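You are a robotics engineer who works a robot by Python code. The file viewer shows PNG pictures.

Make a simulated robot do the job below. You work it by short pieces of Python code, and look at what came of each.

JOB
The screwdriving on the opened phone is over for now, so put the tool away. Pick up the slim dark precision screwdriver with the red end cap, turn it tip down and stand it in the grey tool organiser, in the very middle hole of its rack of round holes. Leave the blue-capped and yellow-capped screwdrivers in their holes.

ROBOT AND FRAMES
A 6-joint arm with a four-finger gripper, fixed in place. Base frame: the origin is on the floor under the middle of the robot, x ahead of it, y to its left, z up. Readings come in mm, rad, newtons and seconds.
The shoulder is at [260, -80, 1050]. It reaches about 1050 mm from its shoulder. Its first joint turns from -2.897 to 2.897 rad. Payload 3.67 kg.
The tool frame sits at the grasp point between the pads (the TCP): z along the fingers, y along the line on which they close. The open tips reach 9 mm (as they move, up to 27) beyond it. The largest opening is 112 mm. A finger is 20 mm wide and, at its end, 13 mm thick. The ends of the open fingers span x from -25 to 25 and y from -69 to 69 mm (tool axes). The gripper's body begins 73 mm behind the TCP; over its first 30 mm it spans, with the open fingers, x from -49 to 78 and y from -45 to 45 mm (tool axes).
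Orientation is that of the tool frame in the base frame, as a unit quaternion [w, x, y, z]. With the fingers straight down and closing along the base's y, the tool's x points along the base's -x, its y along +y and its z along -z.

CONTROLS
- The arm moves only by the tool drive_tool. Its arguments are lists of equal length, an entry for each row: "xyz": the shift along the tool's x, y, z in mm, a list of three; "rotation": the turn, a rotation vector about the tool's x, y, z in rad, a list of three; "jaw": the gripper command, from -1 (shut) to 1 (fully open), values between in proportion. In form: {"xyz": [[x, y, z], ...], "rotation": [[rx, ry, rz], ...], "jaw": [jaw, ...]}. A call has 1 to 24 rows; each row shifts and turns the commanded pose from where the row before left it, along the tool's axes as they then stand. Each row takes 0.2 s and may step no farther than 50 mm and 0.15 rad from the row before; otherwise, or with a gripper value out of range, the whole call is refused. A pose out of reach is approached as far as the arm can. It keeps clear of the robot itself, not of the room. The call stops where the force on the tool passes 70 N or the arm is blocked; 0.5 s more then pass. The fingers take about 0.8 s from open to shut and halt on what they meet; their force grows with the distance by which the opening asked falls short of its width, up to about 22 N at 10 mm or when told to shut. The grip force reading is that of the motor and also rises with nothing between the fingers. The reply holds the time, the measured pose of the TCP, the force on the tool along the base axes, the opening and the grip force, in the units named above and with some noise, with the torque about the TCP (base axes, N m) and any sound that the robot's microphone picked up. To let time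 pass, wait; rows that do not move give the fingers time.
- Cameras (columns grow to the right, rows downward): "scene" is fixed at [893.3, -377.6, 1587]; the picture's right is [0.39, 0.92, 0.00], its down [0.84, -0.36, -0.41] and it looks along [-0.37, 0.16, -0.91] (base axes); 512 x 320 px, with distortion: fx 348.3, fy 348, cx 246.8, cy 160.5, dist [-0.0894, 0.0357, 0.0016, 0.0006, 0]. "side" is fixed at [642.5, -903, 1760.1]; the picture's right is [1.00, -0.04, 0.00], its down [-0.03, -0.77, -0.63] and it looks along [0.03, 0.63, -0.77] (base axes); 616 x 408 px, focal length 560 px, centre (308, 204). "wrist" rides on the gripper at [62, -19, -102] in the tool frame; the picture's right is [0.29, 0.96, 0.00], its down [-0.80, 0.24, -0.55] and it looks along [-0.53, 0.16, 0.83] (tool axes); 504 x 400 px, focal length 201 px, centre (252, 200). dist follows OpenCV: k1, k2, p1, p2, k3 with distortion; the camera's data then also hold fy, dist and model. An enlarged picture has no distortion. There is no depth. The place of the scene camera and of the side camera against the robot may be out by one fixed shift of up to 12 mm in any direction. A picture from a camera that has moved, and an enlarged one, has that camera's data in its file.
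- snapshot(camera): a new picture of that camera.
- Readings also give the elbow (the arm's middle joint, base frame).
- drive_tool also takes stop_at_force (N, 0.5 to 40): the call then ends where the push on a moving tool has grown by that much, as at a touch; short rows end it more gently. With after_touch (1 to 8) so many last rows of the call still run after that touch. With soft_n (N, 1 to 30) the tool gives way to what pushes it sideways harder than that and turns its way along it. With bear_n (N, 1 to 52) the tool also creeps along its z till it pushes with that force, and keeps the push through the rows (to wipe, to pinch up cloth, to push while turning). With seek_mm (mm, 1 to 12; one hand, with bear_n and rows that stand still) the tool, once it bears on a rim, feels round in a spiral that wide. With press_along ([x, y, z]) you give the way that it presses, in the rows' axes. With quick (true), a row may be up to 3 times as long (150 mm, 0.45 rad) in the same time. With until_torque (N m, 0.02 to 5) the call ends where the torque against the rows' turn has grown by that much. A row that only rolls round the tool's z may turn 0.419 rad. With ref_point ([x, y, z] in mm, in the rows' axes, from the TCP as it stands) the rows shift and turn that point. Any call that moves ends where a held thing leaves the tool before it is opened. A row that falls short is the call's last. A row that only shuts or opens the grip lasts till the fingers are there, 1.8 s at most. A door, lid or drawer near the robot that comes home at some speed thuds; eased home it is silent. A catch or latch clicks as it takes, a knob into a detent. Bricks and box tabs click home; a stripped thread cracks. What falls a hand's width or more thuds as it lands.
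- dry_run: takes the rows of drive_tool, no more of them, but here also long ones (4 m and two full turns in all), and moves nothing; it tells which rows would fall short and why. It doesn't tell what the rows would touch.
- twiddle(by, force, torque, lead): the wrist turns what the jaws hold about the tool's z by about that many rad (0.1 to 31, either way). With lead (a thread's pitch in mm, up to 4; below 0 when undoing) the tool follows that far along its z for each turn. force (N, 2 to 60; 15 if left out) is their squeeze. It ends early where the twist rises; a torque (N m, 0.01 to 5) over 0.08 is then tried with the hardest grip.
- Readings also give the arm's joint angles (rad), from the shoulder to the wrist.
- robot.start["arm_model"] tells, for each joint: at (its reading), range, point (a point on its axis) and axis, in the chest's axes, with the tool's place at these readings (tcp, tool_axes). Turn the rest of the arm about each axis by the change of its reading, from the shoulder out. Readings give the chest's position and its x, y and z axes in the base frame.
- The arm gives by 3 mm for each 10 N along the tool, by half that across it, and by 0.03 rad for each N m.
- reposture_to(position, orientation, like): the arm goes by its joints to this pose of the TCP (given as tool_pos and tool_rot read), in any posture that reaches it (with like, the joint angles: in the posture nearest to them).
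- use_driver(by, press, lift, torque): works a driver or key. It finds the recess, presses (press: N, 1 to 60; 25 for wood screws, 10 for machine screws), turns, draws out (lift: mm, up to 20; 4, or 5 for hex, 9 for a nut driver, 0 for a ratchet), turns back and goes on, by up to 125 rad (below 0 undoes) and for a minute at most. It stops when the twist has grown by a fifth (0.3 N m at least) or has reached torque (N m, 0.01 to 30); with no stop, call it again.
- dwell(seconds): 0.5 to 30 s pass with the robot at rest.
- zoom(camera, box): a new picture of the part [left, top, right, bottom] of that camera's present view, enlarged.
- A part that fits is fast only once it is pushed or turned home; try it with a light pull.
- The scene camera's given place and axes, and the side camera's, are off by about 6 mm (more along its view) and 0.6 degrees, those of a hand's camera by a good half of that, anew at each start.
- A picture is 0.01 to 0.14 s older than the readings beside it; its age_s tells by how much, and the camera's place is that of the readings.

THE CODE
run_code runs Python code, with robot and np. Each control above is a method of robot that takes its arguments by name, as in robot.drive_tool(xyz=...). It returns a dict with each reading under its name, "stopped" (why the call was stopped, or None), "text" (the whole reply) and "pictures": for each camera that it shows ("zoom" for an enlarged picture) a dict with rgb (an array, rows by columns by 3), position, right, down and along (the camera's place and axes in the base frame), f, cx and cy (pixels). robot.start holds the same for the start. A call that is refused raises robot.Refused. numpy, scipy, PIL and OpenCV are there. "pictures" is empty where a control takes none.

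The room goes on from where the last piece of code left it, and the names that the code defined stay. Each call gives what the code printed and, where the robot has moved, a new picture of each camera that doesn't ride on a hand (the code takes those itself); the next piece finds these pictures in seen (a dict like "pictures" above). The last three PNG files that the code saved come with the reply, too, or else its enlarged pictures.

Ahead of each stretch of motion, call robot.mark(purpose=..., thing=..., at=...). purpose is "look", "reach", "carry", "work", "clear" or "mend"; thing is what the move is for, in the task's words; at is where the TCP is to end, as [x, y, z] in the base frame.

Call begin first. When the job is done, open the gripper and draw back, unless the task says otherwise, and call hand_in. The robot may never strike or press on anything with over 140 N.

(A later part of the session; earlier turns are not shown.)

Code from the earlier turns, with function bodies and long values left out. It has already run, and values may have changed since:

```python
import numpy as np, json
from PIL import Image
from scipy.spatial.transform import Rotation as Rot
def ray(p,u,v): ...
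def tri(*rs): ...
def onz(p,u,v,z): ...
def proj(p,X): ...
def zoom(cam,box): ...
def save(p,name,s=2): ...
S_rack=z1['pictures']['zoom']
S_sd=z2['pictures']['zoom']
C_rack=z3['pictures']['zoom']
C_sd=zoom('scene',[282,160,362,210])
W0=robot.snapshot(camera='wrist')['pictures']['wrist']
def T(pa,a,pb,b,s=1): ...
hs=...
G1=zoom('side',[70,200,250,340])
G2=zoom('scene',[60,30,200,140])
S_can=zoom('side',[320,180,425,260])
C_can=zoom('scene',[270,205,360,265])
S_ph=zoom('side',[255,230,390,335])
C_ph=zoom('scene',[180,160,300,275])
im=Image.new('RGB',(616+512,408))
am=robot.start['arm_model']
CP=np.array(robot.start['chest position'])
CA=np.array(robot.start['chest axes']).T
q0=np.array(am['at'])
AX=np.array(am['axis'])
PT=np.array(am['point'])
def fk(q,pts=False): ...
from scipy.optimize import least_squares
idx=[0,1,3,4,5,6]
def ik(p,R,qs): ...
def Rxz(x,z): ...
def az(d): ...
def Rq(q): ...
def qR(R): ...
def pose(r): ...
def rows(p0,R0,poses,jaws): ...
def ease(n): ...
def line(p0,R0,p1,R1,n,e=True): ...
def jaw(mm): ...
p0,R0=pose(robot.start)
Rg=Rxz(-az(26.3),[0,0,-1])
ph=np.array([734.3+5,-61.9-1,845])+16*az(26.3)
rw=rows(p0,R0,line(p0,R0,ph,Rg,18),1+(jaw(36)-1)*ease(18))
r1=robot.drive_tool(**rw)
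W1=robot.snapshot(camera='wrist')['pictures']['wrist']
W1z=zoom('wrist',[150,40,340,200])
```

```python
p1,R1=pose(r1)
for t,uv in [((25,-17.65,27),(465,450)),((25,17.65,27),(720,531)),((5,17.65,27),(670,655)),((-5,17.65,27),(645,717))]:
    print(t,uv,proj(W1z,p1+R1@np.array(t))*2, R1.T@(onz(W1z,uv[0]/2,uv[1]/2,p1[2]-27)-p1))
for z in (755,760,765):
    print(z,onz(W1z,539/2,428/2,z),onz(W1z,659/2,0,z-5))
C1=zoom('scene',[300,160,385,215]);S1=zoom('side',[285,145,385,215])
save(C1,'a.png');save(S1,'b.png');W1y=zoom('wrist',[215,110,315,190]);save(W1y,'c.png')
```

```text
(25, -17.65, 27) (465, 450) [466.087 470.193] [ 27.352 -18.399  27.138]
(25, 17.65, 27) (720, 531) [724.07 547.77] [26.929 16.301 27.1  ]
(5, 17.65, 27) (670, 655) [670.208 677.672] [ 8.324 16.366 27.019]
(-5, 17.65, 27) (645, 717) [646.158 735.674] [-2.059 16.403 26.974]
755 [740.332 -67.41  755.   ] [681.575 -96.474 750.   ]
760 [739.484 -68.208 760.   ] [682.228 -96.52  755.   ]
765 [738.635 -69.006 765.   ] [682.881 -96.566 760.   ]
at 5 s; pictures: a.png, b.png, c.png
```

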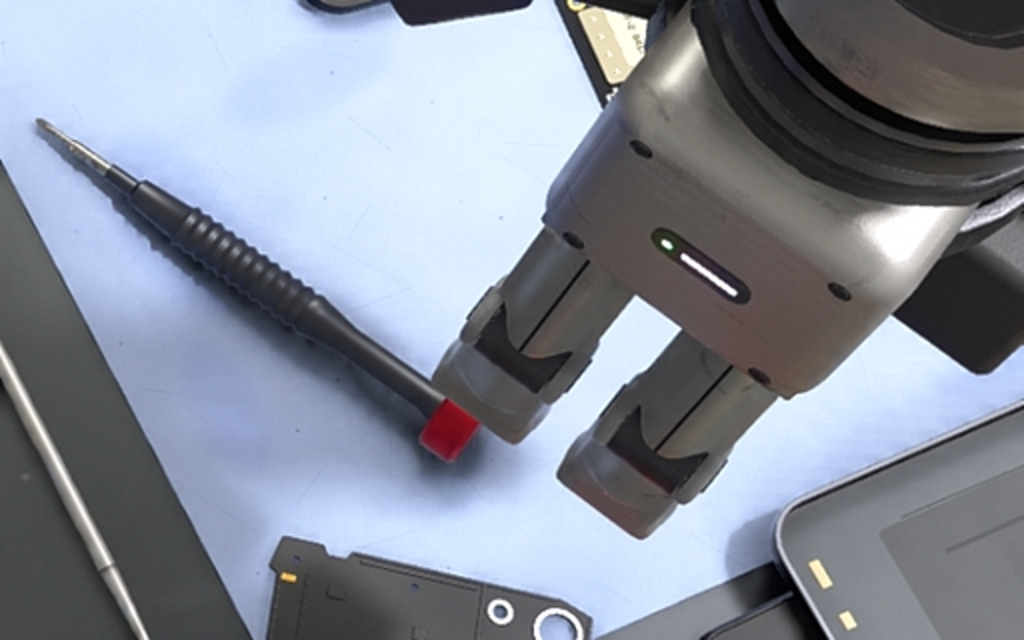

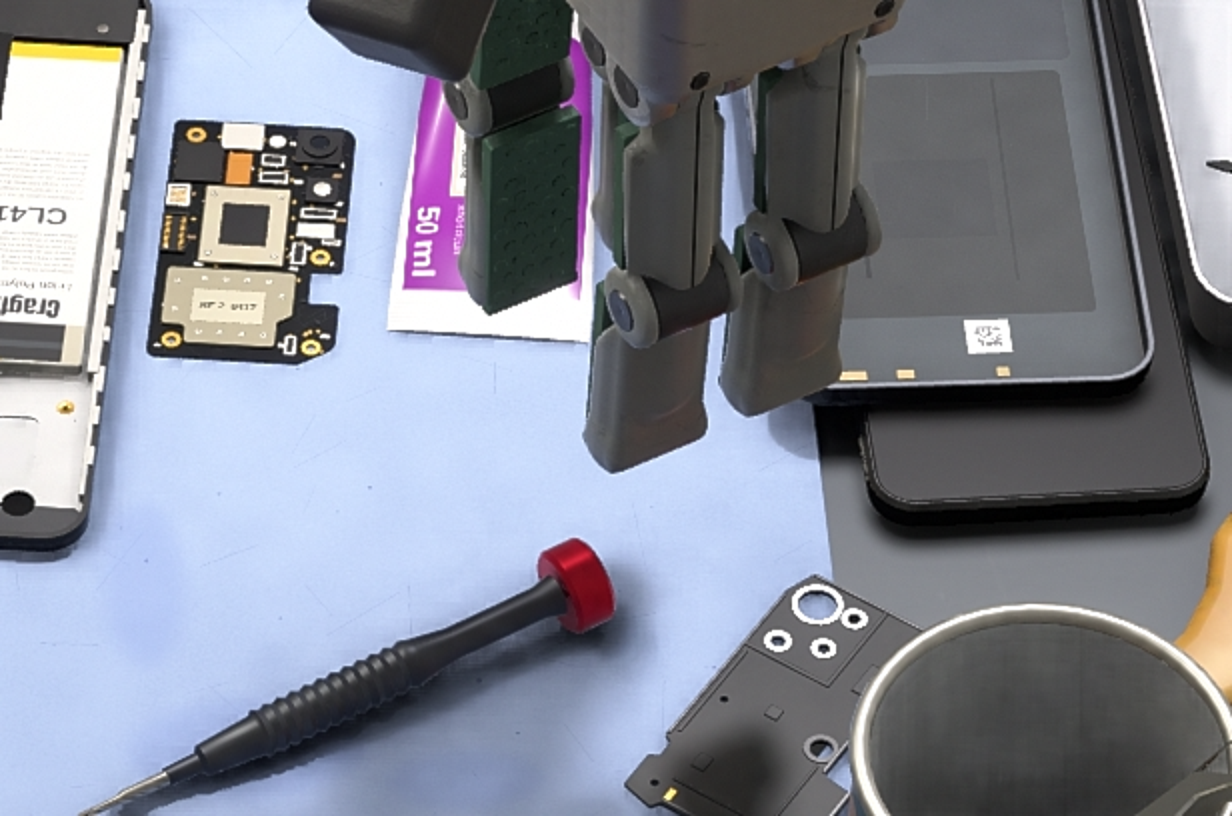

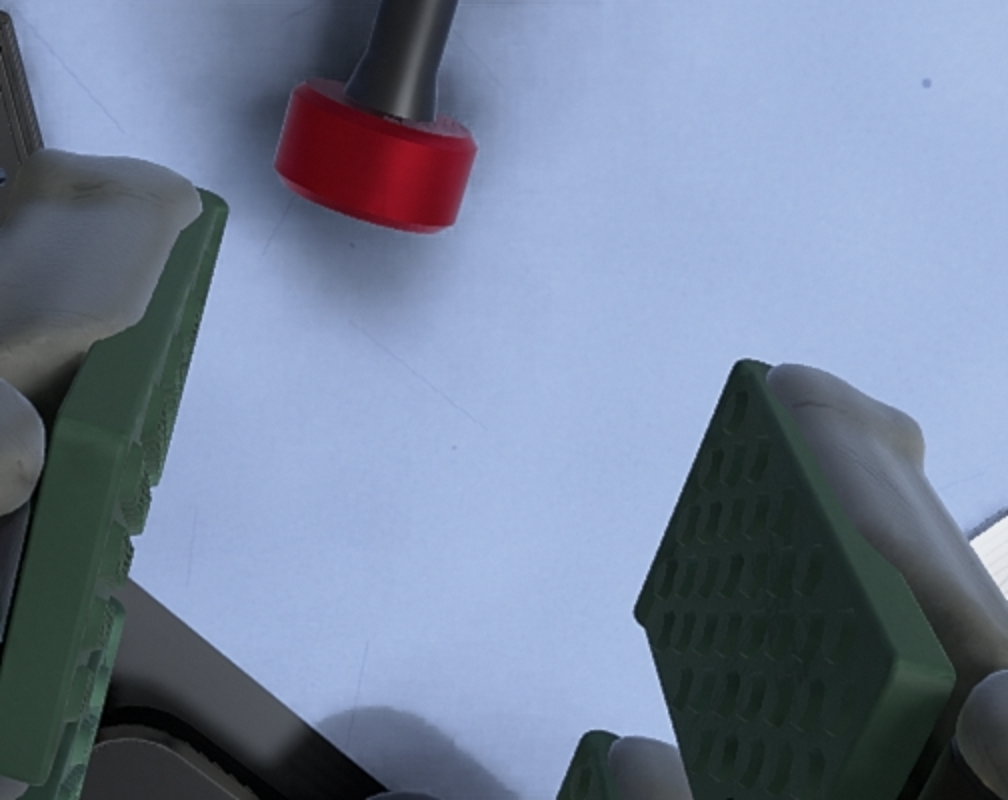

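```python
# observations: (cam, pic, uv(1x), point name, tool pose or None)
OBS=[]
def add(n,*o,tp=None,s=2):
    for cam,p,uv in o: OBS.append((cam,p,np.array(uv)/s,n,tp))
for n,a,b,c in [('A',(763,240),(600,228),(815,391)),('B',(605,289),(496,381),(781,159)),('C',(541,473),(698,537),(468,238)),('E',(520,120),(340,314),(967,100)),('gold',(903,127),(532,64),(975,490)),('tube',(963,186),(621,44),(922,562)),('cap',(718,462),(842,342),(539,428))]:
    add(n,('c',C_sd,a),('s',S_sd,b),('w',W1z,c))
add('tab',('c',C1,(289,577)),('s',S_sd,(950,587)),('w',W1z,(289,293)))
add('ph',('c',C_can,(585,154)),('s',S_sd,(1078,650)),('w',W1z,(160,325)))
add('ring',('c',C_can,(790,84)),('s',S_sd,(1075,407)))
add('tip',('c',C_sd,(254,134)),('s',S_sd,(260,614)))
add('can',('c',C_can,(488,304)),('s',S_can,(613,307)))
add('bluephone',('c',C_can,(60,190)),('s',S_can,(262,782)))
for n in ('00','01','02','10','11','12','20','30','42','blue','yellow'): add(n,('c',C_rack,hs[n][0]),('s',S_rack,hs[n][1]),s=1)
TP0=pose(robot.start);TP1=(p1,R1)
add('padR1',('s',S1,(490,315)),('w',W1z,(720,529)),tp=TP1)
add('padR2',('s',S1,(579,281)),('w',W1z,(669,657)),tp=TP1)
add('padR3',('w',W1z,(645,715)),tp=TP1)
add('padL1',('w',W1z,(466,449)),tp=TP1)
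add('sc1',('c',C1,(573,240)),('s',S1,(701,79)),tp=TP1);add('sc2',('c',C1,(759,376)),('s',S1,(883,7)),tp=TP1)
add('sc3',('c',C1,(641,149)),tp=TP1);add('sc4',('c',C1,(839,292)),tp=TP1)
for n,uv in zip(('sc1','sc2','sc3','sc4'),((467,449),(628,442),(424,350),(591,345))): add(n,('s',G1,uv),tp=TP0)
add('kn1',('c',G2,(320,473)),('s',G1,(682,650)),tp=TP0);add('kn2',('c',G2,(720,337)),tp=TP0)
def corr(p,cam,x,tp=None):
    e=x[{'c':0,'s':6,'w':12}[cam]:][:6];B=np.c_[p['right'],p['down'],p['along']]
    B2=B@Rot.from_rotvec(e[3:]/1000).as_matrix();q=dict(p)
    q.update(position=p['position']+B@e[:3],right=B2[:,0],down=B2[:,1],along=B2[:,2]);return q
def toolpts(g):
    return dict(padR1=(25,17.65,g[9]),padR2=(5,17.65,g[9]),padR3=(-5,17.65,g[9]),padL1=(25,-17.65,g[9]),sc1=(g[0],g[1],g[2]),sc2=(-g[0],g[1],g[2]),sc3=(g[3],g[4],g[5]),sc4=(-g[3],g[4],g[5]),kn1=(g[6],-g[7],g[8]),kn2=(g[6],g[7],g[8]))
g0=np.array([20,-44,-80,20,-45,-115,-27,64,-38,27.]);gs=np.array([5,1,10,5,.5,10,1.5,5,5,.5])
def bundle():
    names=sorted({o[3] for o in OBS if o[4] is None})
    X0=[tri(*[ray(o[1],*o[2]) for o in OBS if o[3]==n])[0] for n in names]
    def f(x):
        P=dict(zip(names,x[28:].reshape(-1,3)));tp=toolpts(x[18:28]);r=[]
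        for cam,p,uv,n,t in OBS:
            X=P[n] if t is None else t[0]+t[1]@np.array(tp[n])
            r+=list((proj(corr(p,cam,x),X)-uv)/(0.7 if t is None else 1.3))
        return np.r_[r,x[:18]/np.array([7,7,9,8,8,8]*2+[2,2,3,5,5,5]),(x[18:28]-g0)/gs]
    s=least_squares(f,np.r_[np.zeros(18),g0,np.ravel(X0)],loss='soft_l1')
    cov=np.sqrt(np.diag(np.linalg.inv(s.jac.T@s.jac)))
    return s,dict(zip(names,s.x[28:].reshape(-1,3))),dict(zip(names,cov[28:].reshape(-1,3)))
s,P,Ps=bundle();XC=s.x
print(s.x[:18].reshape(3,6),s.x[18:28],np.abs(s.fun).max(),np.sqrt(np.mean(s.fun**2)))
for n in P: print(n,P[n],Ps[n])
d=P['cap']-P['tip'];print(np.linalg.norm(d),np.degrees(np.arctan2(d[1],d[0])),np.degrees(np.arcsin(d[2]/np.linalg.norm(d))))
print('cap in tool',R1.T@(P['cap']-p1))
```

```text
[[-0.844 13.849 -0.025  6.648  0.291  4.3  ]
 [ 5.297  5.862  4.215 -1.073  2.744  0.969]
 [ 0.092  2.766 -1.265 -1.996  0.462 -1.784]] [  18.977  -41.613  -87.35    18.87   -44.263 -133.513  -24.976   69.362
  -36.837   27.072] 48.70532390838256 6.400546333916133
00 [ 804.749 -314.892  830.115] [0.618 0.729 1.687]
01 [ 826.9   -315.416  830.319] [0.627 0.744 1.732]
02 [ 848.711 -315.342  829.644] [0.642 0.763 1.783]
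10 [ 804.33  -336.712  829.606] [0.651 0.733 1.738]
11 [ 826.583 -337.078  829.691] [0.668 0.75  1.791]
12 [ 848.559 -337.513  829.712] [0.674 0.767 1.837]
20 [ 803.89  -358.361  828.748] [0.69  0.739 1.794]
30 [ 803.58  -380.451  829.656] [0.722 0.745 1.849]
42 [ 847.414 -401.833  829.94 ] [0.791 0.785 2.013]
A [702.481 -30.702 748.5  ] [0.389 0.744 1.385]
B [683.037 -64.087 747.548] [0.42  0.687 1.296]
C [726.043 -92.473 737.908] [0.569 0.803 1.443]
E [656.628 -48.35  748.075] [0.436 0.667 1.316]
blue [ 829.519 -385.058  866.694] [0.686 0.769 1.927]
bluephone [ 741.353 -248.752  773.291] [0.57  0.634 1.333]
can [ 812.972 -193.682  856.856] [0.389 0.639 1.271]
cap [741.946 -65.938 757.191] [0.391 0.553 1.116]
gold [692.405   7.4   749.652] [0.411 1.016 1.655]
ph [ 777.335 -128.111  749.133] [0.461 0.543 1.066]
ring [781.596 -76.12  749.91 ] [0.446 0.813 1.374]
tab [ 756.971 -113.806  749.11 ] [0.439 0.527 1.067]
tip [ 641.23  -115.603  750.534] [0.446 0.717 1.316]
tube [708.443  12.417 748.785] [0.409 1.042 1.672]
yellow [ 829.148 -405.168  864.936] [0.721 0.773 1.98 ]
112.4926911003072 26.248903442886483 3.392705572596793
cap in tool [15.962 -5.185 88.885]
at 5 s; pictures: none, as the robot has not moved
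```

```python
OBS=[o for o in OBS if not(o[3]=='C' and o[0]=='s')]
s,P,Ps=bundle();XC=s.x
print(s.x[:18].reshape(3,6),s.x[18:28],np.abs(s.fun).max(),np.sqrt(np.mean(s.fun**2)))
for i,o in enumerate(OBS):
    if np.abs(s.fun[2*i:2*i+2]).max()>1.5: print(o[0],o[3],s.fun[2*i:2*i+2])
for n in ('A','B','C','E','cap','tip','ph','ring','tab','11','20','blue'): print(n,P[n],Ps[n])
print('cap in tool',R1.T@(P['cap']-p1))
print('cap dia',np.hypot(469-284,182-128)/2/W1y['f']*((P['cap']-W1y['position'])@W1y['along']))
```

```text
[[-1.122 13.867  0.023  6.66   0.701  4.218]
 [ 5.441  5.733  4.156 -1.201  2.59   0.953]
 [ 0.035  2.665 -1.387 -2.947  0.887 -2.177]] [  18.98   -41.569  -87.295   18.871  -44.266 -133.538  -24.973   69.341
  -36.768   27.073] 48.641495851036694 5.489004516308252
c B [-24.514 -48.641]
c E [ 40.446 -26.795]
A [702.459 -30.55  748.268] [0.392 0.754 1.39 ]
B [683.018 -64.079 747.467] [0.427 0.678 1.288]
C [728.279 -95.748 748.333] [0.428 0.534 1.345]
E [656.589 -48.316 747.95 ] [0.441 0.68  1.336]
cap [741.961 -65.86  757.078] [0.392 0.56  1.121]
tip [ 641.174 -115.423  750.249] [0.449 0.724 1.318]
ph [ 777.354 -128.079  749.093] [0.467 0.551 1.072]
ring [781.581 -75.916 749.604] [0.451 0.819 1.376]
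tab [ 756.995 -113.764  749.052] [0.44  0.532 1.066]
11 [ 826.586 -337.039  829.602] [0.671 0.747 1.794]
20 [ 803.892 -358.322  828.656] [0.693 0.736 1.796]
blue [ 829.521 -385.038  866.648] [0.688 0.766 1.93 ]
cap in tool [15.914 -5.121 88.998]
cap dia 17.848211840898195
at 5 s; pictures: none, as the robot has not moved
```

```python
OBS=[o for o in OBS if not(o[3] in('B','E') and o[0]=='c')]
s,P,Ps=bundle();XC=s.x;print(P['cap'],P['A'],P['B'],P['C'],np.abs(s.fun).max())
pg=P['cap']+16*az(26.3);pg[2]=779.5
robot.mark(purpose='reach',thing='precision screwdriver with the red end cap',at=pg.tolist())
ps=line(p1,R1,pg,Rg,7)
ps=[(np.r_[p1[:2]+(pg[:2]-p1[:2])*min(1,1.5*e),p[2]],R) for (p,R),e in zip(ps,ease(7))]
r2=robot.drive_tool(**rows(p1,R1,ps,jaw(36)));print(r2['text'],pg)
W2=zoom('wrist',[150,90,340,240]);S2=zoom('side',[285,160,385,230])
save(W2,'a.png');save(S2,'b.png')
```

```text
[741.945 -65.907 757.015] [702.426 -30.607 748.247] [682.819 -64.369 747.887] [728.259 -95.805 748.079] 2.331377069772877
time_s: 6.7
tool_pos: [755.6, -60.3, 780.0]
tool_rot: [0.003, -0.23, 0.973, 0.0]
wrist_force: [-1.1, 0.1, 1.7]
wrist_torque: [-0.01, -0.01, -0.03]
finger_gap: 35.3
gripper_force: 0.3
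joint angles: [-0.18, 0.7, 0.0, 2.037, -0.002, 0.398, -0.284]
elbow: [558.5, -27.8, 1347.9]
joints allow a turn about the tool's z of: [3.316, -2.618]
chest position: [261.9, -0.2, 1049.4]
chest axes: [[1.0, 0.0, -0.0016], [0.0, 1.0, 0.0002], [0.0016, -0.0002, 1.0]] [756.289 -58.817 779.5  ]
at 7 s; pictures: scene, side, a.png, b.png
```

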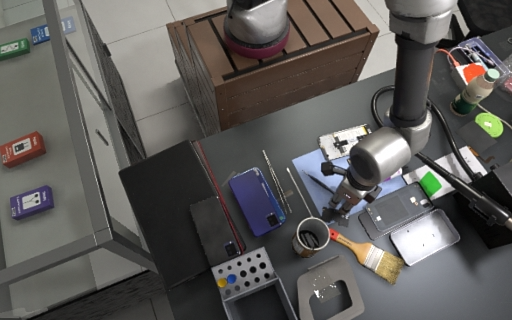

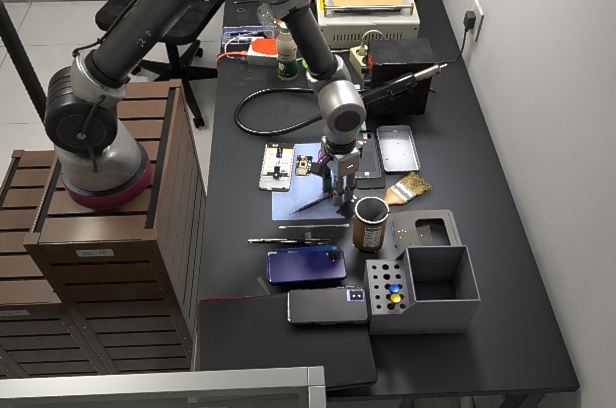

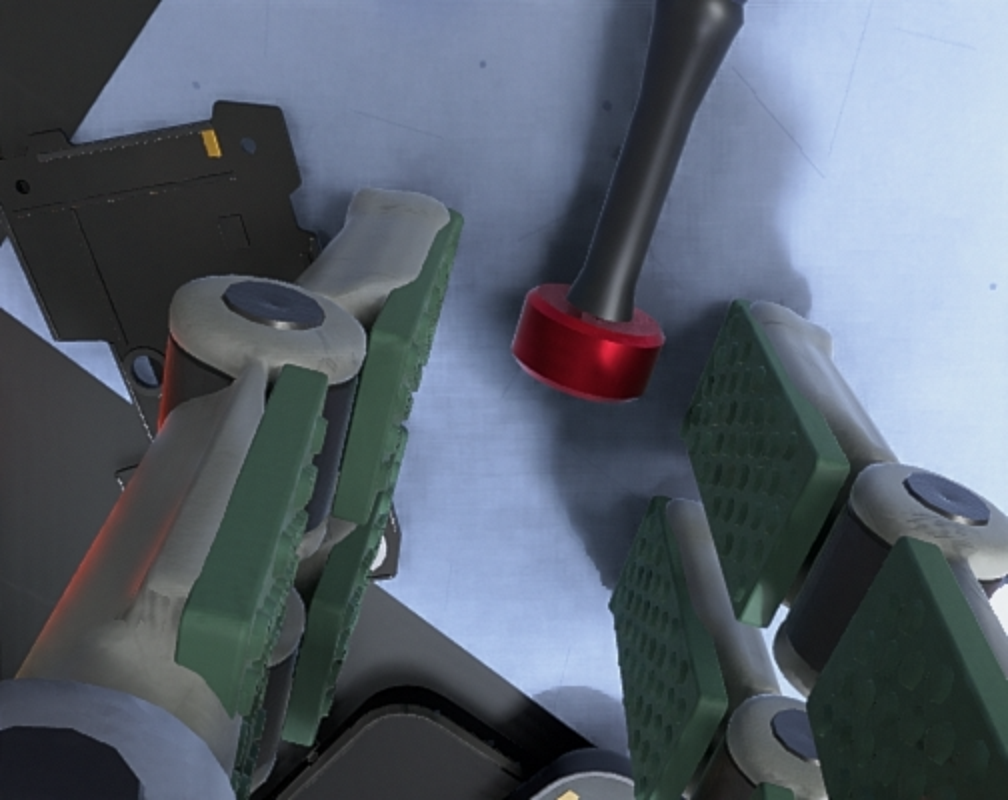

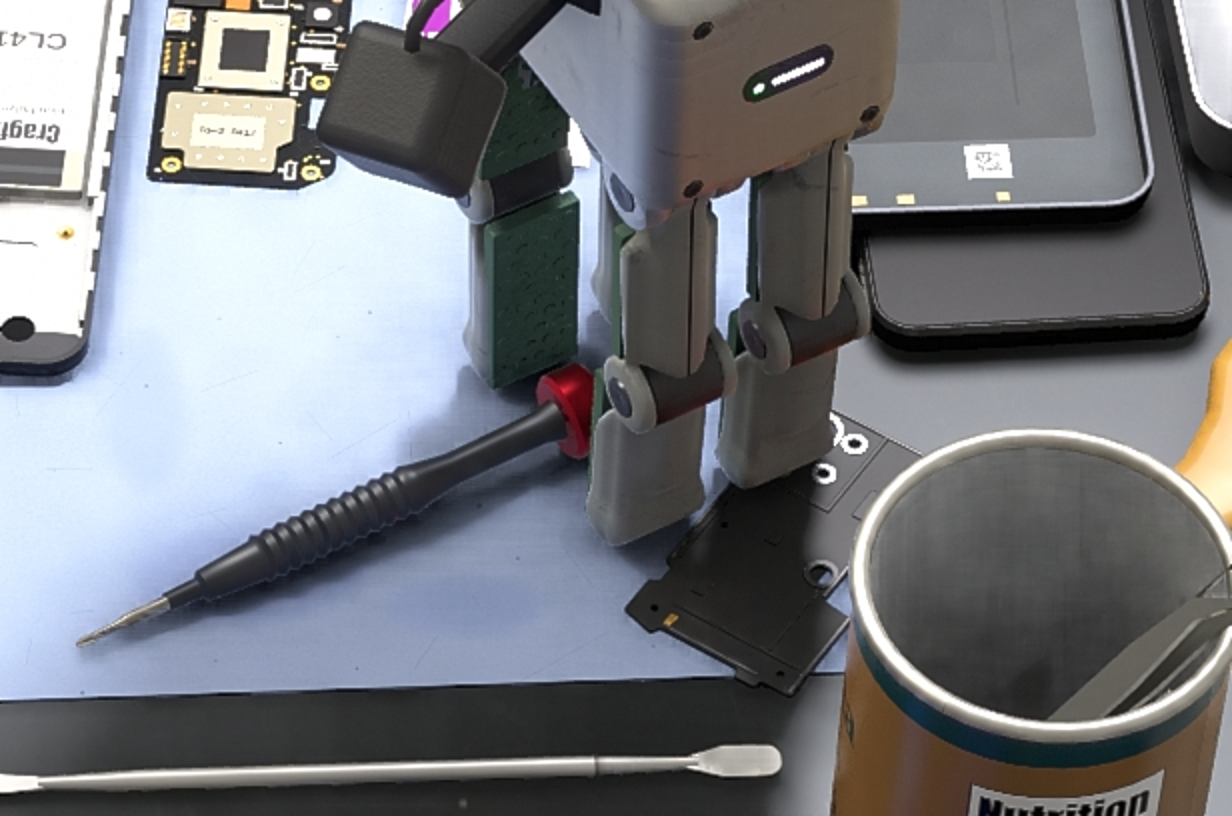

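```python
TP2=pose(r2);p2,R2=TP2
add('A',('w',W2,(993,287)));add('C',('w',W2,(483,64)));add('tab',('w',W2,(211,143)));add('ph',('w',W2,(23,186)));add('cap',('w',W2,(588,343)))
add('padR1',('s',S2,(493,390)),tp=TP2);add('padR2',('s',S2,(578,355)),tp=TP2)
add('sc1',('s',S2,(693,188)),tp=TP2);add('sc2',('s',S2,(869,115)),tp=TP2);add('sc3',('s',S2,(702,30)),tp=TP2)
s,P,Ps=bundle();XC=s.x
print(s.x[:18].reshape(3,6),np.abs(s.fun).max(),np.sqrt(np.mean(s.fun**2)))
for n in ('A','B','C','cap','tip','ph','ring','tab','11','20','blue'): print(n,P[n],Ps[n])
print('cap in tool',R2.T@(P['cap']-p2),'tip',R2.T@(P['tip']-p2))
```

```text
[[ 0.564 17.109  1.304 10.739 -1.489  3.795]
 [ 8.116 10.034  5.302  2.414  0.13   4.145]
 [ 0.008  4.48  -1.495  8.54   0.5   -0.68 ]] 5.383121587237341 0.6279552458468605
A [701.887 -31.516 749.968] [0.24  0.6   1.187]
B [682.332 -64.888 749.248] [0.268 0.49  1.056]
C [727.643 -96.45  749.314] [0.262 0.355 1.156]
cap [741.243 -66.403 757.927] [0.25  0.397 0.954]
tip [ 640.769 -116.027  751.71 ] [0.341 0.612 1.197]
ph [ 776.604 -128.624  749.894] [0.3   0.371 0.872]
ring [780.851 -76.675 750.712] [0.307 0.698 1.215]
tab [ 756.324 -114.501  750.252] [0.275 0.353 0.882]
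11 [ 826.119 -336.625  827.82 ] [0.586 0.74  1.66 ]
20 [ 803.425 -357.911  826.919] [0.606 0.723 1.661]
blue [ 829.217 -384.589  864.379] [0.62  0.762 1.749]
cap in tool [15.699  1.001 21.98 ] tip [127.792   1.625  27.542]
at 7 s; pictures: none, as the robot has not moved
```

```python
r3=robot.drive_tool(xyz=[[0,.5,.8],[0,.4,.7],[0,0,0],[0,0,0]],rotation=[[0,0,0]]*4,jaw=[jaw(29),jaw(22),-1,-1]);print(r3['text'])
W3=zoom('wrist',[150,90,340,240]);S3=zoom('side',[285,160,385,230])
save(W3,'a.png');save(S3,'b.png')
```

```text
time_s: 8.4
tool_pos: [756.6, -59.7, 781.0]
tool_rot: [0.001, -0.227, 0.974, -0.002]
wrist_force: [-0.5, -2.1, 5.0]
mean force: [0.59, -1.22, 3.82]
wrist_torque: [-0.04, -0.08, -0.02]
finger_gap: 18.0
gripper_force: 21.7
joint angles: [-0.183, 0.702, 0.0, 2.035, -0.009, 0.4, -0.267]
elbow: [560.2, -20.8, 1348.9]
joints allow a turn about the tool's z of: [3.316, -2.618]
chest position: [261.8, -0.2, 1049.4]
chest axes: [[1.0, 0.0, -0.0016], [0.0, 1.0, 0.0002], [0.0016, -0.0002, 1.0]]
at 9 s; pictures: scene, side, a.png, b.png
```

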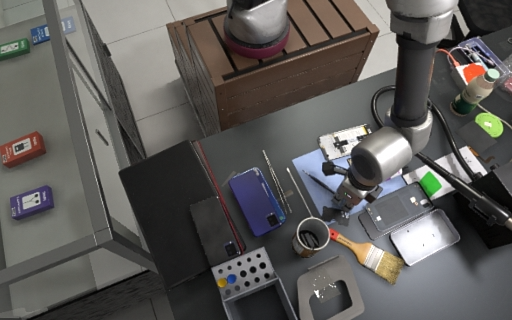

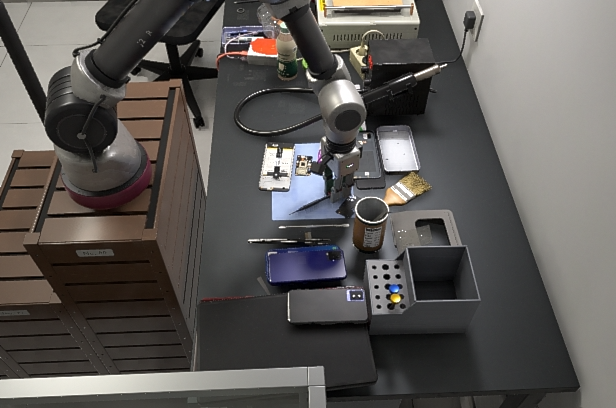

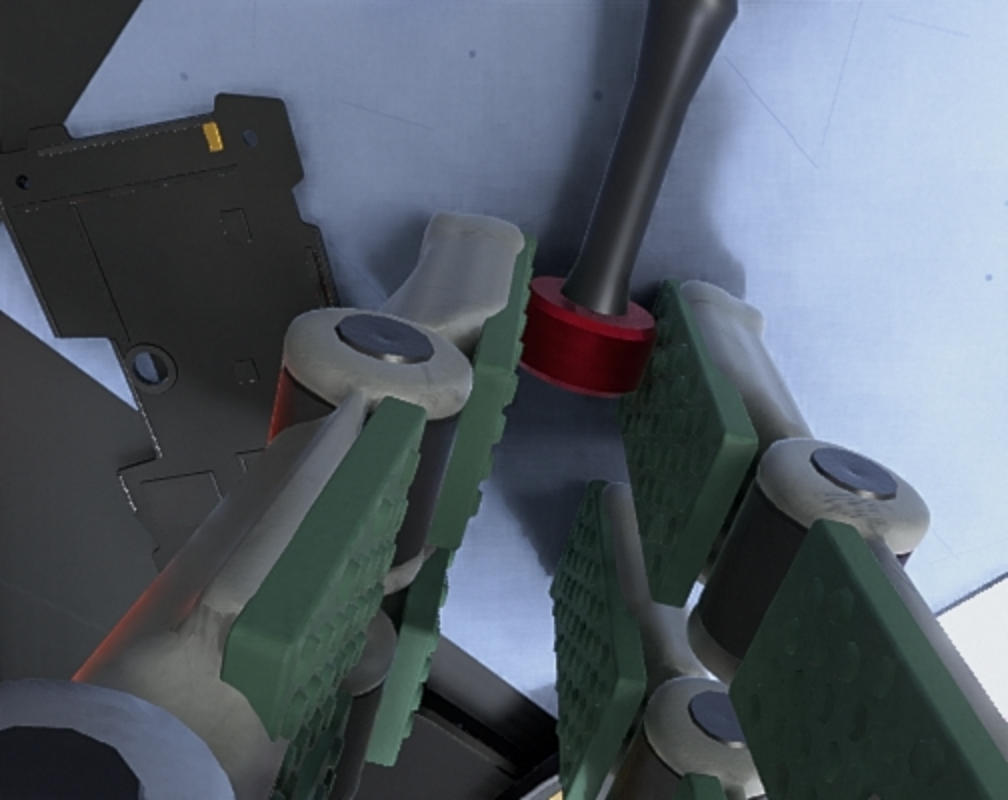

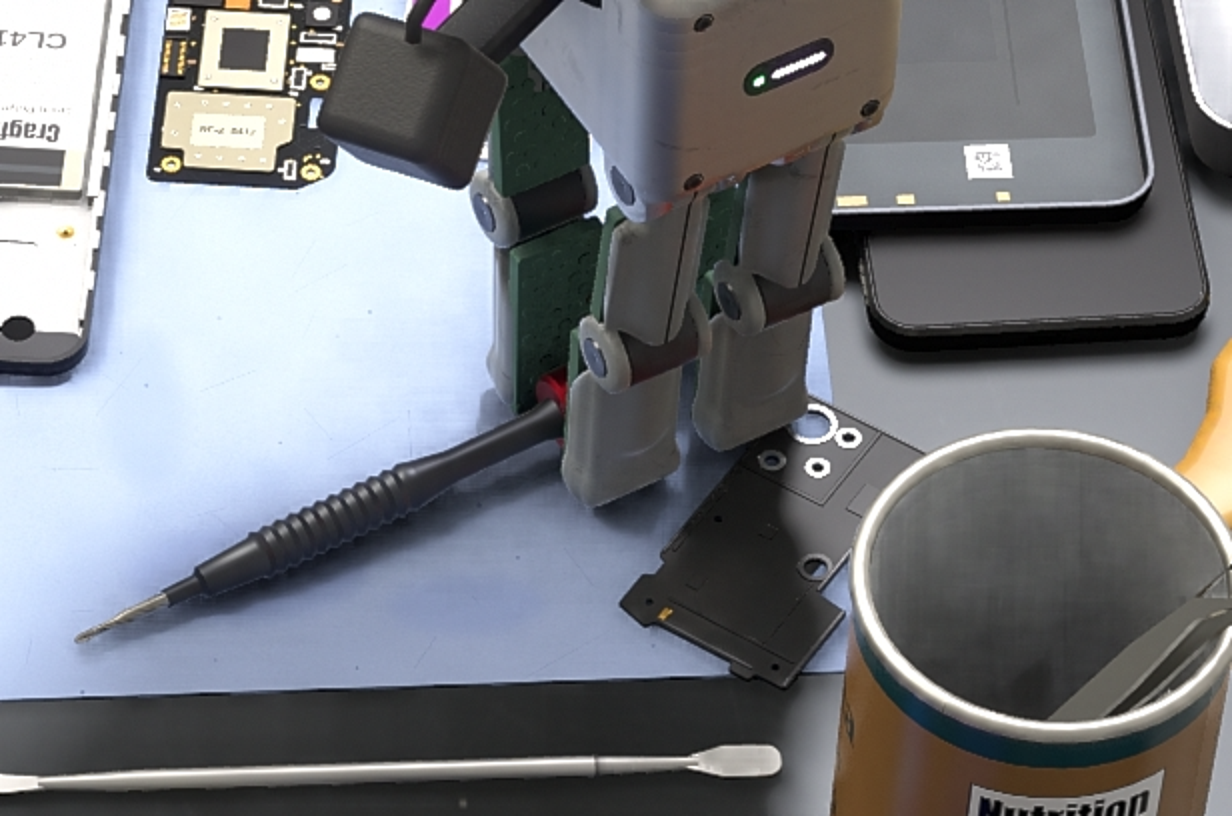

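```python
p3,R3=pose(r3)
pl=p3+np.array([0,0,120.])
robot.mark(purpose='carry',thing='precision screwdriver with the red end cap',at=pl.tolist())
r4=robot.drive_tool(**rows(p3,R3,line(p3,R3,pl,R3,8),-1));print(r4['text'])
p4,R4=pose(r4)
def around(cam,X,w):
    p=corr(robot.start['pictures'][cam],{'side':'s','scene':'c'}[cam],XC);u,v=proj(p,X)
    W_,H_=(616,408) if cam=='side' else (512,320);h=w*H_/W_
    l=min(max(0,u-w/2),W_-w);t=min(max(0,v-h/2),H_-h)
    return zoom(cam,[int(l),int(t),int(l+w),int(t+h)])
mid=p4+R4@np.array([60,0,10])
W4=zoom('wrist',[150,0,400,200]);S4=around('side',mid,110);C4=around('scene',mid,100)
save(W4,'a.png');save(S4,'b.png');save(C4,'c.png')
```

```text
time_s: 10.7
tool_pos: [755.8, -59.9, 899.7]
tool_rot: [0.001, -0.228, 0.974, -0.001]
wrist_force: [-0.9, 0.4, -0.6]
wrist_torque: [0.01, -0.02, 0.0]
finger_gap: 18.0
gripper_force: 21.7
joint angles: [-0.183, 0.468, 0.0, 2.014, -0.003, 0.656, -0.274]
elbow: [485.1, -37.5, 1410.8]
joints allow a turn about the tool's z of: [3.316, -2.618]
chest position: [261.9, -0.2, 1049.4]
chest axes: [[1.0, 0.0, -0.0016], [0.0, 1.0, 0.0002], [0.0016, -0.0002, 1.0]]
at 11 s; pictures: scene, side, a.png, b.png, c.png
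```

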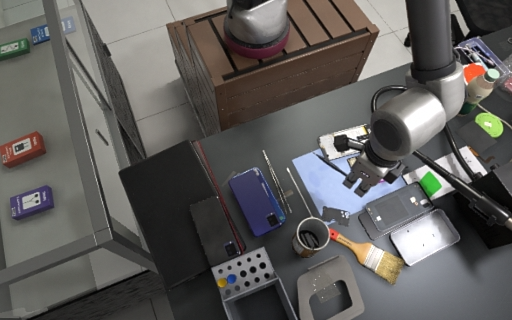

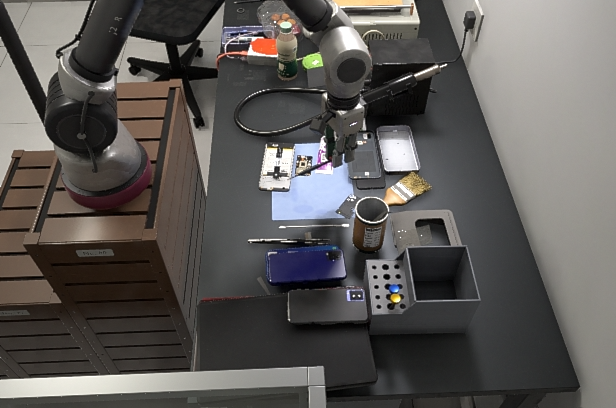

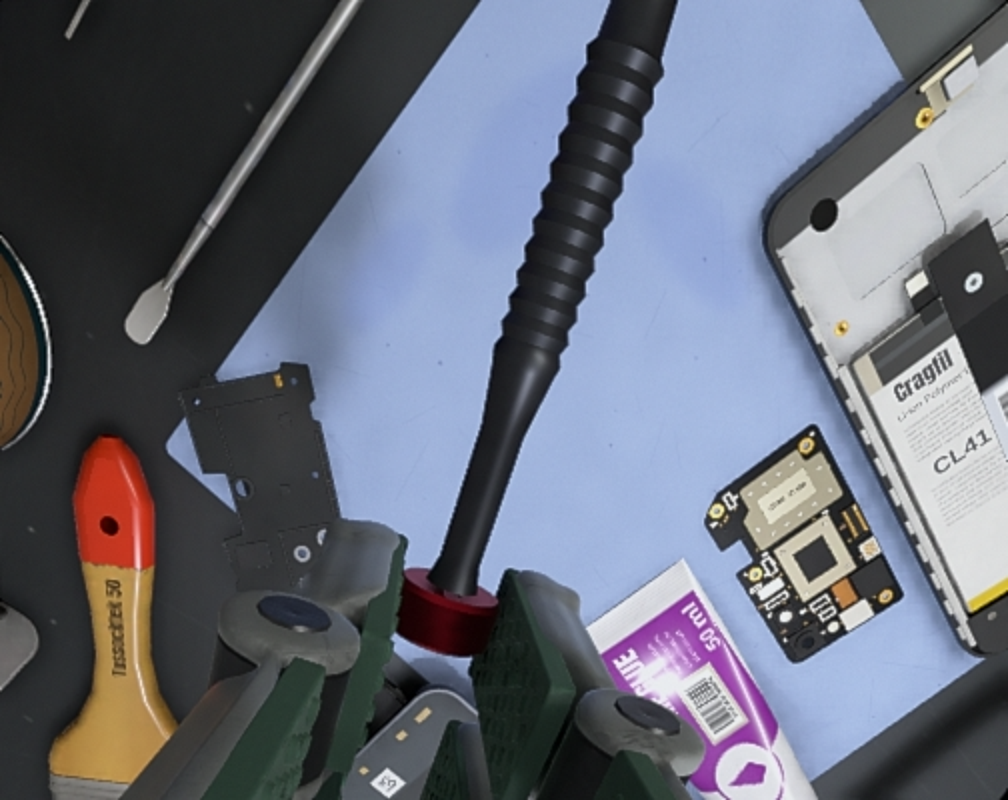

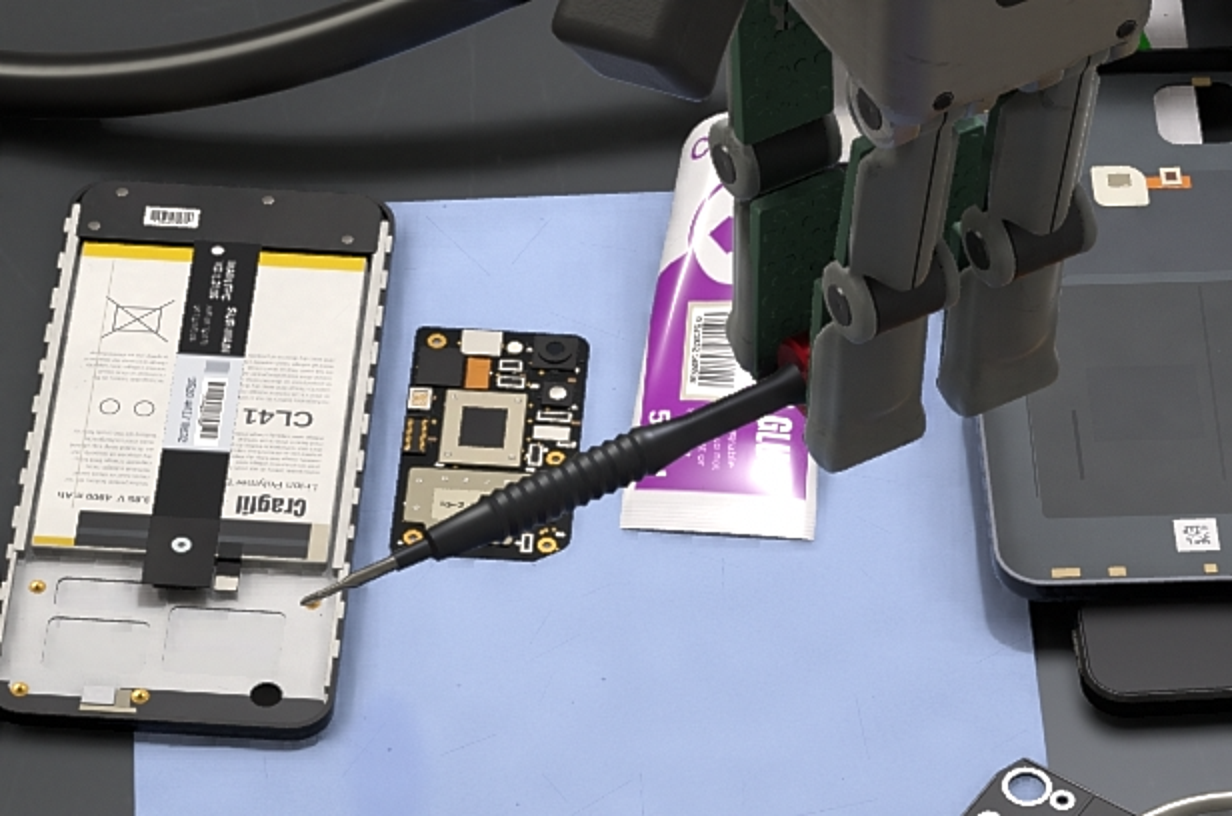

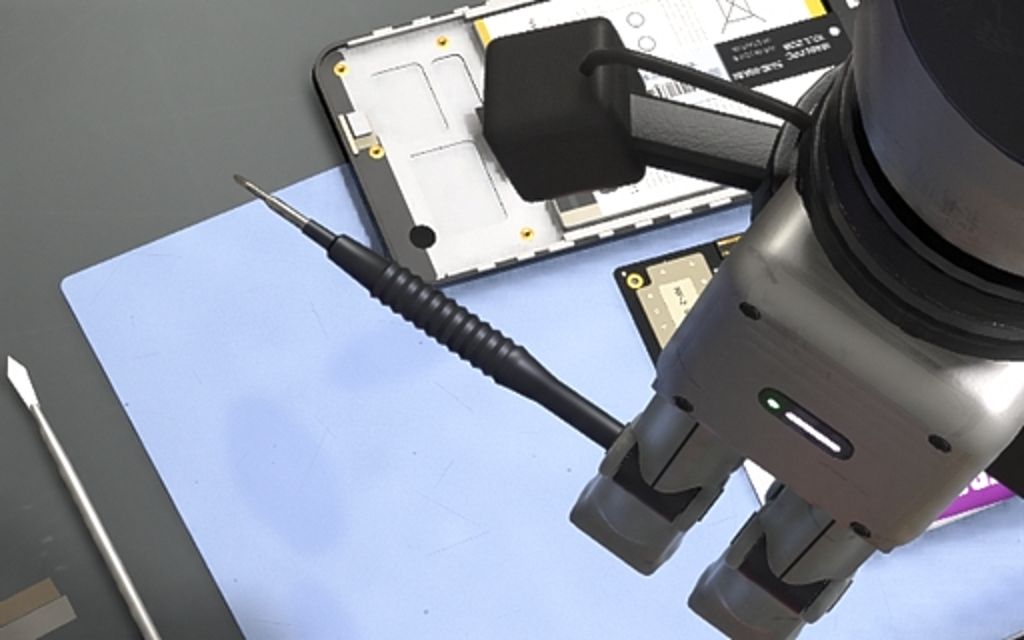

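```python
TP4=(p4,R4)
add('sc1',('c',C4,(683,404)),('s',S4,(942,100)),tp=TP4);add('sc2',('c',C4,(861,529)),('s',S4,(1126,27)),tp=TP4)
add('sc3',('c',C4,(750,311)),tp=TP4);add('sc4',('c',C4,(939,443)),tp=TP4)
add('A',('w',W4,(608,433)));add('gold',('w',W4,(717,512)));add('tube',('w',W4,(682,559)));add('E',('w',W4,(719,232)))
s,P,Ps=bundle();XC=s.x;print(s.x[:18].reshape(3,6),np.abs(s.fun).max(),np.sqrt(np.mean(s.fun**2)))
def TC(pa,a,pb,b,s=2): return T(corr(pa,'c',XC),a,corr(pb,'s',XC),b,s)
for n,a,b in [('tip',(235,176),(302,602)),('hs',(335,246),(433,545)),('ribend',(512,365),(640,451)),('cam1',(485,45),(553,25))]:
    X,e=TC(C4,a,S4,b);print(n,R4.T@(X-p4),e)
tipT=R4.T@(TC(C4,(235,176),S4,(302,602))[0]-p4);capT=np.array([16.3,0,22.3])
zr=np.mean([P[n][2] for n in('00','01','02','10','11','12','20','30','42')])
H=onz(corr(C_rack,'c',XC),211.3,143.5,zr);print('hole',H,'blue',P['blue'],'can',P['can'],P['bluephone'],P['A'])
def Rplace(a,ax):
    ax=ax/np.linalg.norm(ax);z=np.array([0,0,1.]);z=z-ax*(z@ax);z/=np.linalg.norm(z)
    A=np.c_[ax,np.cross(z,ax),z];d=np.array([0,0,-1.]);B=np.c_[d,np.cross(az(a),d),az(a)]
    return B@A.T
Rp=Rplace(-44,tipT-capT);pp=H+[0,0,50]-Rp@tipT
q4=np.array(r4['joint angles']);print(fk(q4)[0]-p4)
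qp,e=ik(pp,Rp,[.1,.7,0,2.2,.6,-1.3,0]);print(pp,qp,e)
for s_ in np.linspace(0,1,11):
    p,R,J=fk(q4+s_*(qp-q4),True);print(round(s_,1),p.round(),(p+R@tipT).round(),(p+R@[98,-20,-105]).round(),J[5].round())
```

```text
[[ 0.024 16.163  0.613  9.62  -1.089  3.874]
 [ 8.431  9.681  4.894  2.045 -0.089  4.062]
 [ 0.473  3.946 -1.718  4.721 -2.686 -0.587]] 23.691504957776928 2.1224409835456055
tip [128.723   0.855  27.864] [0.08, 0.08]
hs [101.086   0.127  25.943] [0.01, 0.01]
ribend [54.812  1.821 25.774] [0.26, 0.26]
cam1 [  85.33   -20.173 -115.641] [0.61, 0.61]
hole [ 825.584 -359.301  828.175] blue [ 829.265 -384.945  864.839] can [ 812.678 -193.716  855.985] [ 740.802 -248.771  772.908] [701.921 -31.497 749.814]
[-1.717 -0.567  2.619]
[ 810.228 -344.3   1008.121] [ 0.118  0.603  0.     2.214  0.686 -1.266 -0.211] 4.198449399708848e-13
0.0 [754. -60. 902.] [ 638. -117.  874.] [ 675. -122. 1007.] [ 753.  -60. 1139.]
0.1 [782. -63. 891.] [ 668. -106.  842.] [ 683. -122.  979.] [ 745.  -76. 1124.]
0.2 [810. -74. 886.] [ 701. -102.  819.] [ 693. -125.  955.] [ 737.  -91. 1110.]
0.3 [835. -92. 887.] [ 735. -107.  803.] [ 704. -131.  935.] [ 727. -106. 1097.]
0.4 [ 856. -118.  894.] [ 769. -120.  795.] [ 716. -141.  920.] [ 716. -119. 1084.]
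0.5 [ 871. -150.  904.] [ 800. -144.  794.] [ 726. -156.  910.] [ 705. -132. 1072.]
0.6 [ 878. -188.  919.] [ 825. -176.  799.] [ 734. -176.  903.] [ 693. -144. 1060.]
0.7 [ 875. -229.  938.] [ 841. -217.  811.] [ 738. -199.  901.] [ 680. -154. 1049.]
0.8 [ 863. -271.  959.] [ 847. -263.  828.] [ 737. -226.  902.] [ 667. -164. 1039.]
0.9 [ 841. -310.  983.] [ 842. -311.  851.] [ 730. -254.  907.] [ 654. -173. 1029.]
1.0 [ 810. -344. 1008.] [ 826. -359.  878.] [ 717. -283.  916.] [ 640. -180. 1020.]
at 11 s; pictures: none, as the robot has not moved
```

```python
bad=[i for i,o in enumerate(OBS) if np.abs(s.fun[2*i:2*i+2]).max()>8];print([(OBS[i][0],OBS[i][3]) for i in bad])
OBS=[o for i,o in enumerate(OBS) if i not in bad];s,P,Ps=bundle();XC=s.x
zr=np.mean([P[n][2] for n in('00','01','02','10','11','12','20','30','42')])
H=onz(corr(C_rack,'c',XC),211.3,143.5,zr);tipT=R4.T@(TC(C4,(235,176),S4,(302,602))[0]-p4);print(H,tipT)
Rp=Rplace(-44,tipT-capT);tipE=H+[0,0,25];pp=tipE-Rp@tipT
qa,_=ik(p4,R4,q4);qp,_=ik(pp,Rp,qp);tip0=p4+R4@tipT
B=[tip0,tip0+[30,-30,50],tipE+[-25,30,85],tipE]
ps=[];q=qa.copy();N=24
t=np.arange(N)+.5;v=np.minimum(1,np.minimum(t/4.5,(N-t)/7));S=np.cumsum(v)/v.sum()
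for s_ in S:
    tp=(1-s_)**3*B[0]+3*s_*(1-s_)**2*B[1]+3*s_**2*(1-s_)*B[2]+s_**3*B[3]
    u=np.clip((s_-.3)/.7,0,1);u=u*u*(2-u)
    w=qa+(qp-qa)*np.array([0,0,0,0,u,s_,s_])
    def f(x):
        w[[0,1,3]]=x;p,R=fk(w);return p+R@tipT-tp
    f(least_squares(f,q[[0,1,3]]).x);q=w.copy();p,R=fk(q);R=Rot.from_matrix(R).as_matrix();ps.append((p,R))
    print(q.round(2),p.round(),tp.round(),(p+R@[98,-20,-105]).round())
rw=rows(p4,R4,ps,-1);print(np.linalg.norm(rw['xyz'],axis=1).max(),np.linalg.norm(rw['rotation'],axis=1).max())
print(robot.dry_run(**rw))
```

```text
[('w', 'A'), ('w', 'E')]
[ 825.602 -359.188  828.203] [128.732   0.896  27.856]
[-0.18  0.47  0.    2.02 -0.    0.64 -0.27] [756. -61. 902.] [ 641. -117.  873.] [ 675. -122. 1006.]
[-0.17  0.44  0.    2.04 -0.    0.61 -0.27] [757. -64. 910.] [ 642. -119.  875.] [ 672. -125. 1010.]
[-0.16  0.4   0.    2.08 -0.    0.55 -0.27] [759. -70. 922.] [ 646. -123.  880.] [ 666. -131. 1016.]
[-0.14  0.34  0.    2.12 -0.    0.46 -0.26] [761. -80. 939.] [ 652. -129.  885.] [ 659. -140. 1023.]
[-0.11  0.28  0.    2.18 -0.    0.36 -0.26] [765. -95. 959.] [ 660. -139.  892.] [ 652. -153. 1029.]
[-0.08  0.23  0.    2.23 -0.    0.25 -0.25] [ 768. -113.  976.] [ 670. -152.  898.] [ 646. -166. 1033.]
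[-0.04  0.19  0.    2.27 -0.    0.14 -0.25] [ 772. -131.  991.] [ 681. -166.  903.] [ 642. -180. 1035.]
[ 0.    0.17  0.    2.3  -0.    0.03 -0.24] [ 776. -151. 1004.] [ 692. -181.  907.] [ 641. -194. 1034.]
[ 0.04  0.15  0.    2.33  0.01 -0.07 -0.24] [ 780. -172. 1015.] [ 704. -197.  910.] [ 641. -208. 1032.]
[ 0.08  0.15  0.    2.35  0.04 -0.18 -0.23] [ 785. -195. 1024.] [ 717. -214.  912.] [ 642. -222. 1028.]
[ 0.12  0.17  0.    2.36  0.08 -0.29 -0.23] [ 789. -219. 1030.] [ 730. -231.  913.] [ 645. -234. 1022.]
[ 0.15  0.19  0.    2.36  0.12 -0.4  -0.22] [ 793. -242. 1035.] [ 743. -249.  913.] [ 649. -246. 1014.]
[ 0.17  0.22  0.    2.36  0.18 -0.51 -0.21] [ 796. -264. 1037.] [ 756. -266.  911.] [ 655. -256. 1005.]
[ 0.19  0.26  0.    2.36  0.24 -0.61 -0.21] [ 799. -285. 1036.] [ 768. -283.  908.] [ 662. -265.  994.]
[ 0.19  0.3   0.    2.35  0.31 -0.72 -0.2 ] [ 801. -303. 1034.] [ 780. -299.  904.] [ 670. -272.  982.]
[ 0.19  0.36  0.    2.33  0.38 -0.83 -0.2 ] [ 804. -318. 1030.] [ 791. -314.  899.] [ 678. -277.  969.]
[ 0.18  0.42  0.    2.31  0.45 -0.94 -0.19] [ 806. -330. 1023.] [ 801. -327.  891.] [ 688. -281.  955.]
[ 0.17  0.48  0.    2.29  0.52 -1.04 -0.19] [ 807. -338. 1015.] [ 809. -338.  883.] [ 696. -283.  940.]
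[ 0.16  0.53  0.    2.26  0.57 -1.12 -0.18] [ 809. -343. 1007.] [ 815. -346.  875.] [ 703. -284.  926.]
[ 0.14  0.58  0.    2.25  0.61 -1.19 -0.18] [ 809. -344.  999.] [ 820. -352.  868.] [ 709. -284.  914.]
[ 0.13  0.62  0.    2.23  0.64 -1.24 -0.18] [ 810. -345.  992.] [ 823. -355.  862.] [ 712. -284.  904.]
[ 0.12  0.65  0.    2.22  0.66 -1.28 -0.17] [ 810. -345.  987.] [ 824. -358.  857.] [ 715. -283.  897.]
[ 0.12  0.66  0.    2.21  0.67 -1.3  -0.17] [ 810. -344.  984.] [ 825. -359.  854.] [ 716. -283.  892.]
[ 0.12  0.67  0.    2.21  0.68 -1.31 -0.17] [ 810. -344.  983.] [ 826. -359.  853.] [ 717. -283.  891.]
25.108889640921998 0.12040766462314598
{'stopped': None, 'text': 'would fall short: row 15, 16, 17, 18, 19, 20, 21, 22 (row 15: joint 6 at its end (1 is at the shoulder); short by 9.0 mm and 0.07 rad; another posture of the arm reaches the last pose)', 'would fall short': 'row 15, 16, 17, 18, 19, 20, 21, 22 (row 15: joint 6 at its end (1 is at the shoulder); short by 9.0 mm and 0.07 rad; another posture of the arm reaches the last pose)', 'pictures': {}}
at 11 s; pictures: scene, side
```

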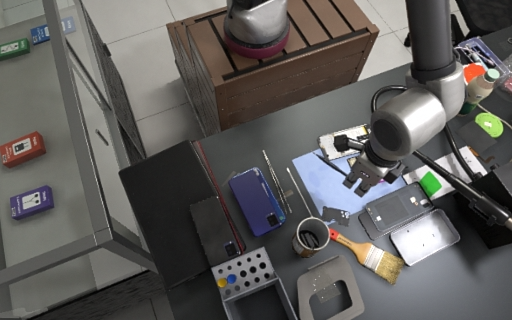

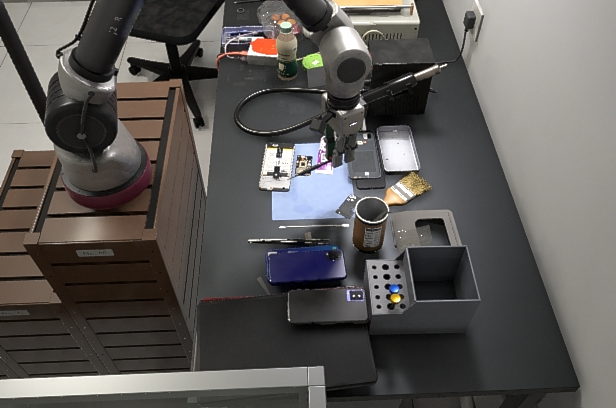

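```python
def mk(S,s0,q5a=0):
    ps=[];qs=[];q=qa.copy()
    for s_ in S:
        tp=(1-s_)**3*B[0]+3*s_*(1-s_)**2*B[1]+3*s_**2*(1-s_)*B[2]+s_**3*B[3]
        u=np.clip((s_-s0)/(1-s0),0,1);u=u*u*(2-u)
        w=qa+(qp-qa)*np.array([0,0,0,0,u,s_,s_]);w[4]+=q5a*np.sin(np.pi*s_)
        def f(x):
            w[[0,1,3]]=x;p,R=fk(w);return p+R@tipT-tp
        f(least_squares(f,q[[0,1,3]]).x);q=w.copy();p,R=fk(q);ps.append((p,Rot.from_matrix(R).as_matrix()));qs.append(q)
    return ps,np.array(qs)
for ta in (4.5,4,3.5,5):
  for s0 in (.3,.45):
    v=np.minimum(1,np.minimum(t/ta,(N-t)/7));S=np.cumsum(v)/v.sum()
    ps,qs=mk(S,s0);rw=rows(p4,R4,ps,-1)
    print(ta,s0,qs[5:10,5],round(np.linalg.norm(rw['rotation'],axis=1).max(),3),robot.dry_run(**rw)['text'])
```

```text
4.5 0.3 [ 0.248  0.14   0.033 -0.075 -0.183] 0.12 would fall short: row 15, 16, 17, 18, 19, 20, 21, 22 (row 15: joint 6 at its end (1 is at the shoulder); short by 9.0 mm and 0.07 rad; another posture of the arm reaches the last pose)
4.5 0.45 [ 0.248  0.14   0.033 -0.075 -0.183] 0.12 would fall short: row 15, 16, 17, 18, 19, 20, 21, 22 (row 15: joint 6 at its end (1 is at the shoulder); short by 10.0 mm and 0.07 rad; another posture of the arm reaches the last pose)
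4 0.3 [ 0.229  0.123  0.017 -0.09  -0.196] 0.118 would fall short: row 15, 16, 17, 18, 19, 20, 21, 22 (row 15: joint 6 at its end (1 is at the shoulder); short by 12.0 mm and 0.087 rad; another posture of the arm reaches the last pose)
4 0.45 [ 0.229  0.123  0.017 -0.09  -0.196] 0.118 would fall short: row 15, 16, 17, 18, 19, 20, 21, 22 (row 15: joint 6 at its end (1 is at the shoulder); short by 9.0 mm and 0.07 rad; another posture of the arm reaches the last pose)
3.5 0.3 [ 0.206  0.101 -0.004 -0.108 -0.213] 0.119 would fall short: row 15, 16, 17, 18, 19, 20, 21, 22 (row 15: joint 4, 6 at its end (1 is at the shoulder); short by 10.0 mm and 0.052 rad; another posture of the arm reaches the last pose)
3.5 0.45 [ 0.206  0.101 -0.004 -0.108 -0.213] 0.119 would fall short: row 15, 16, 17, 18, 19, 20, 21, 22 (row 15: joint 6 at its end (1 is at the shoulder); short by 9.0 mm and 0.07 rad; another posture of the arm reaches the last pose)
5 0.3 [ 0.272  0.163  0.053 -0.056 -0.165] 0.119 would fall short: row 16, 17, 18, 19, 20, 21, 22 (row 16: joint 4, 6 at its end (1 is at the shoulder); short by 15.0 mm and 0.122 rad; another posture of the arm reaches the last pose)
5 0.45 [ 0.272  0.163  0.053 -0.056 -0.165] 0.119 would fall short: row 15, 16, 17, 18, 19, 20, 21, 22 (row 15: joint 6 at its end (1 is at the shoulder); short by 7.0 mm and 0.052 rad; another posture of the arm reaches the last pose)
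at 11 s; pictures: scene, side
```

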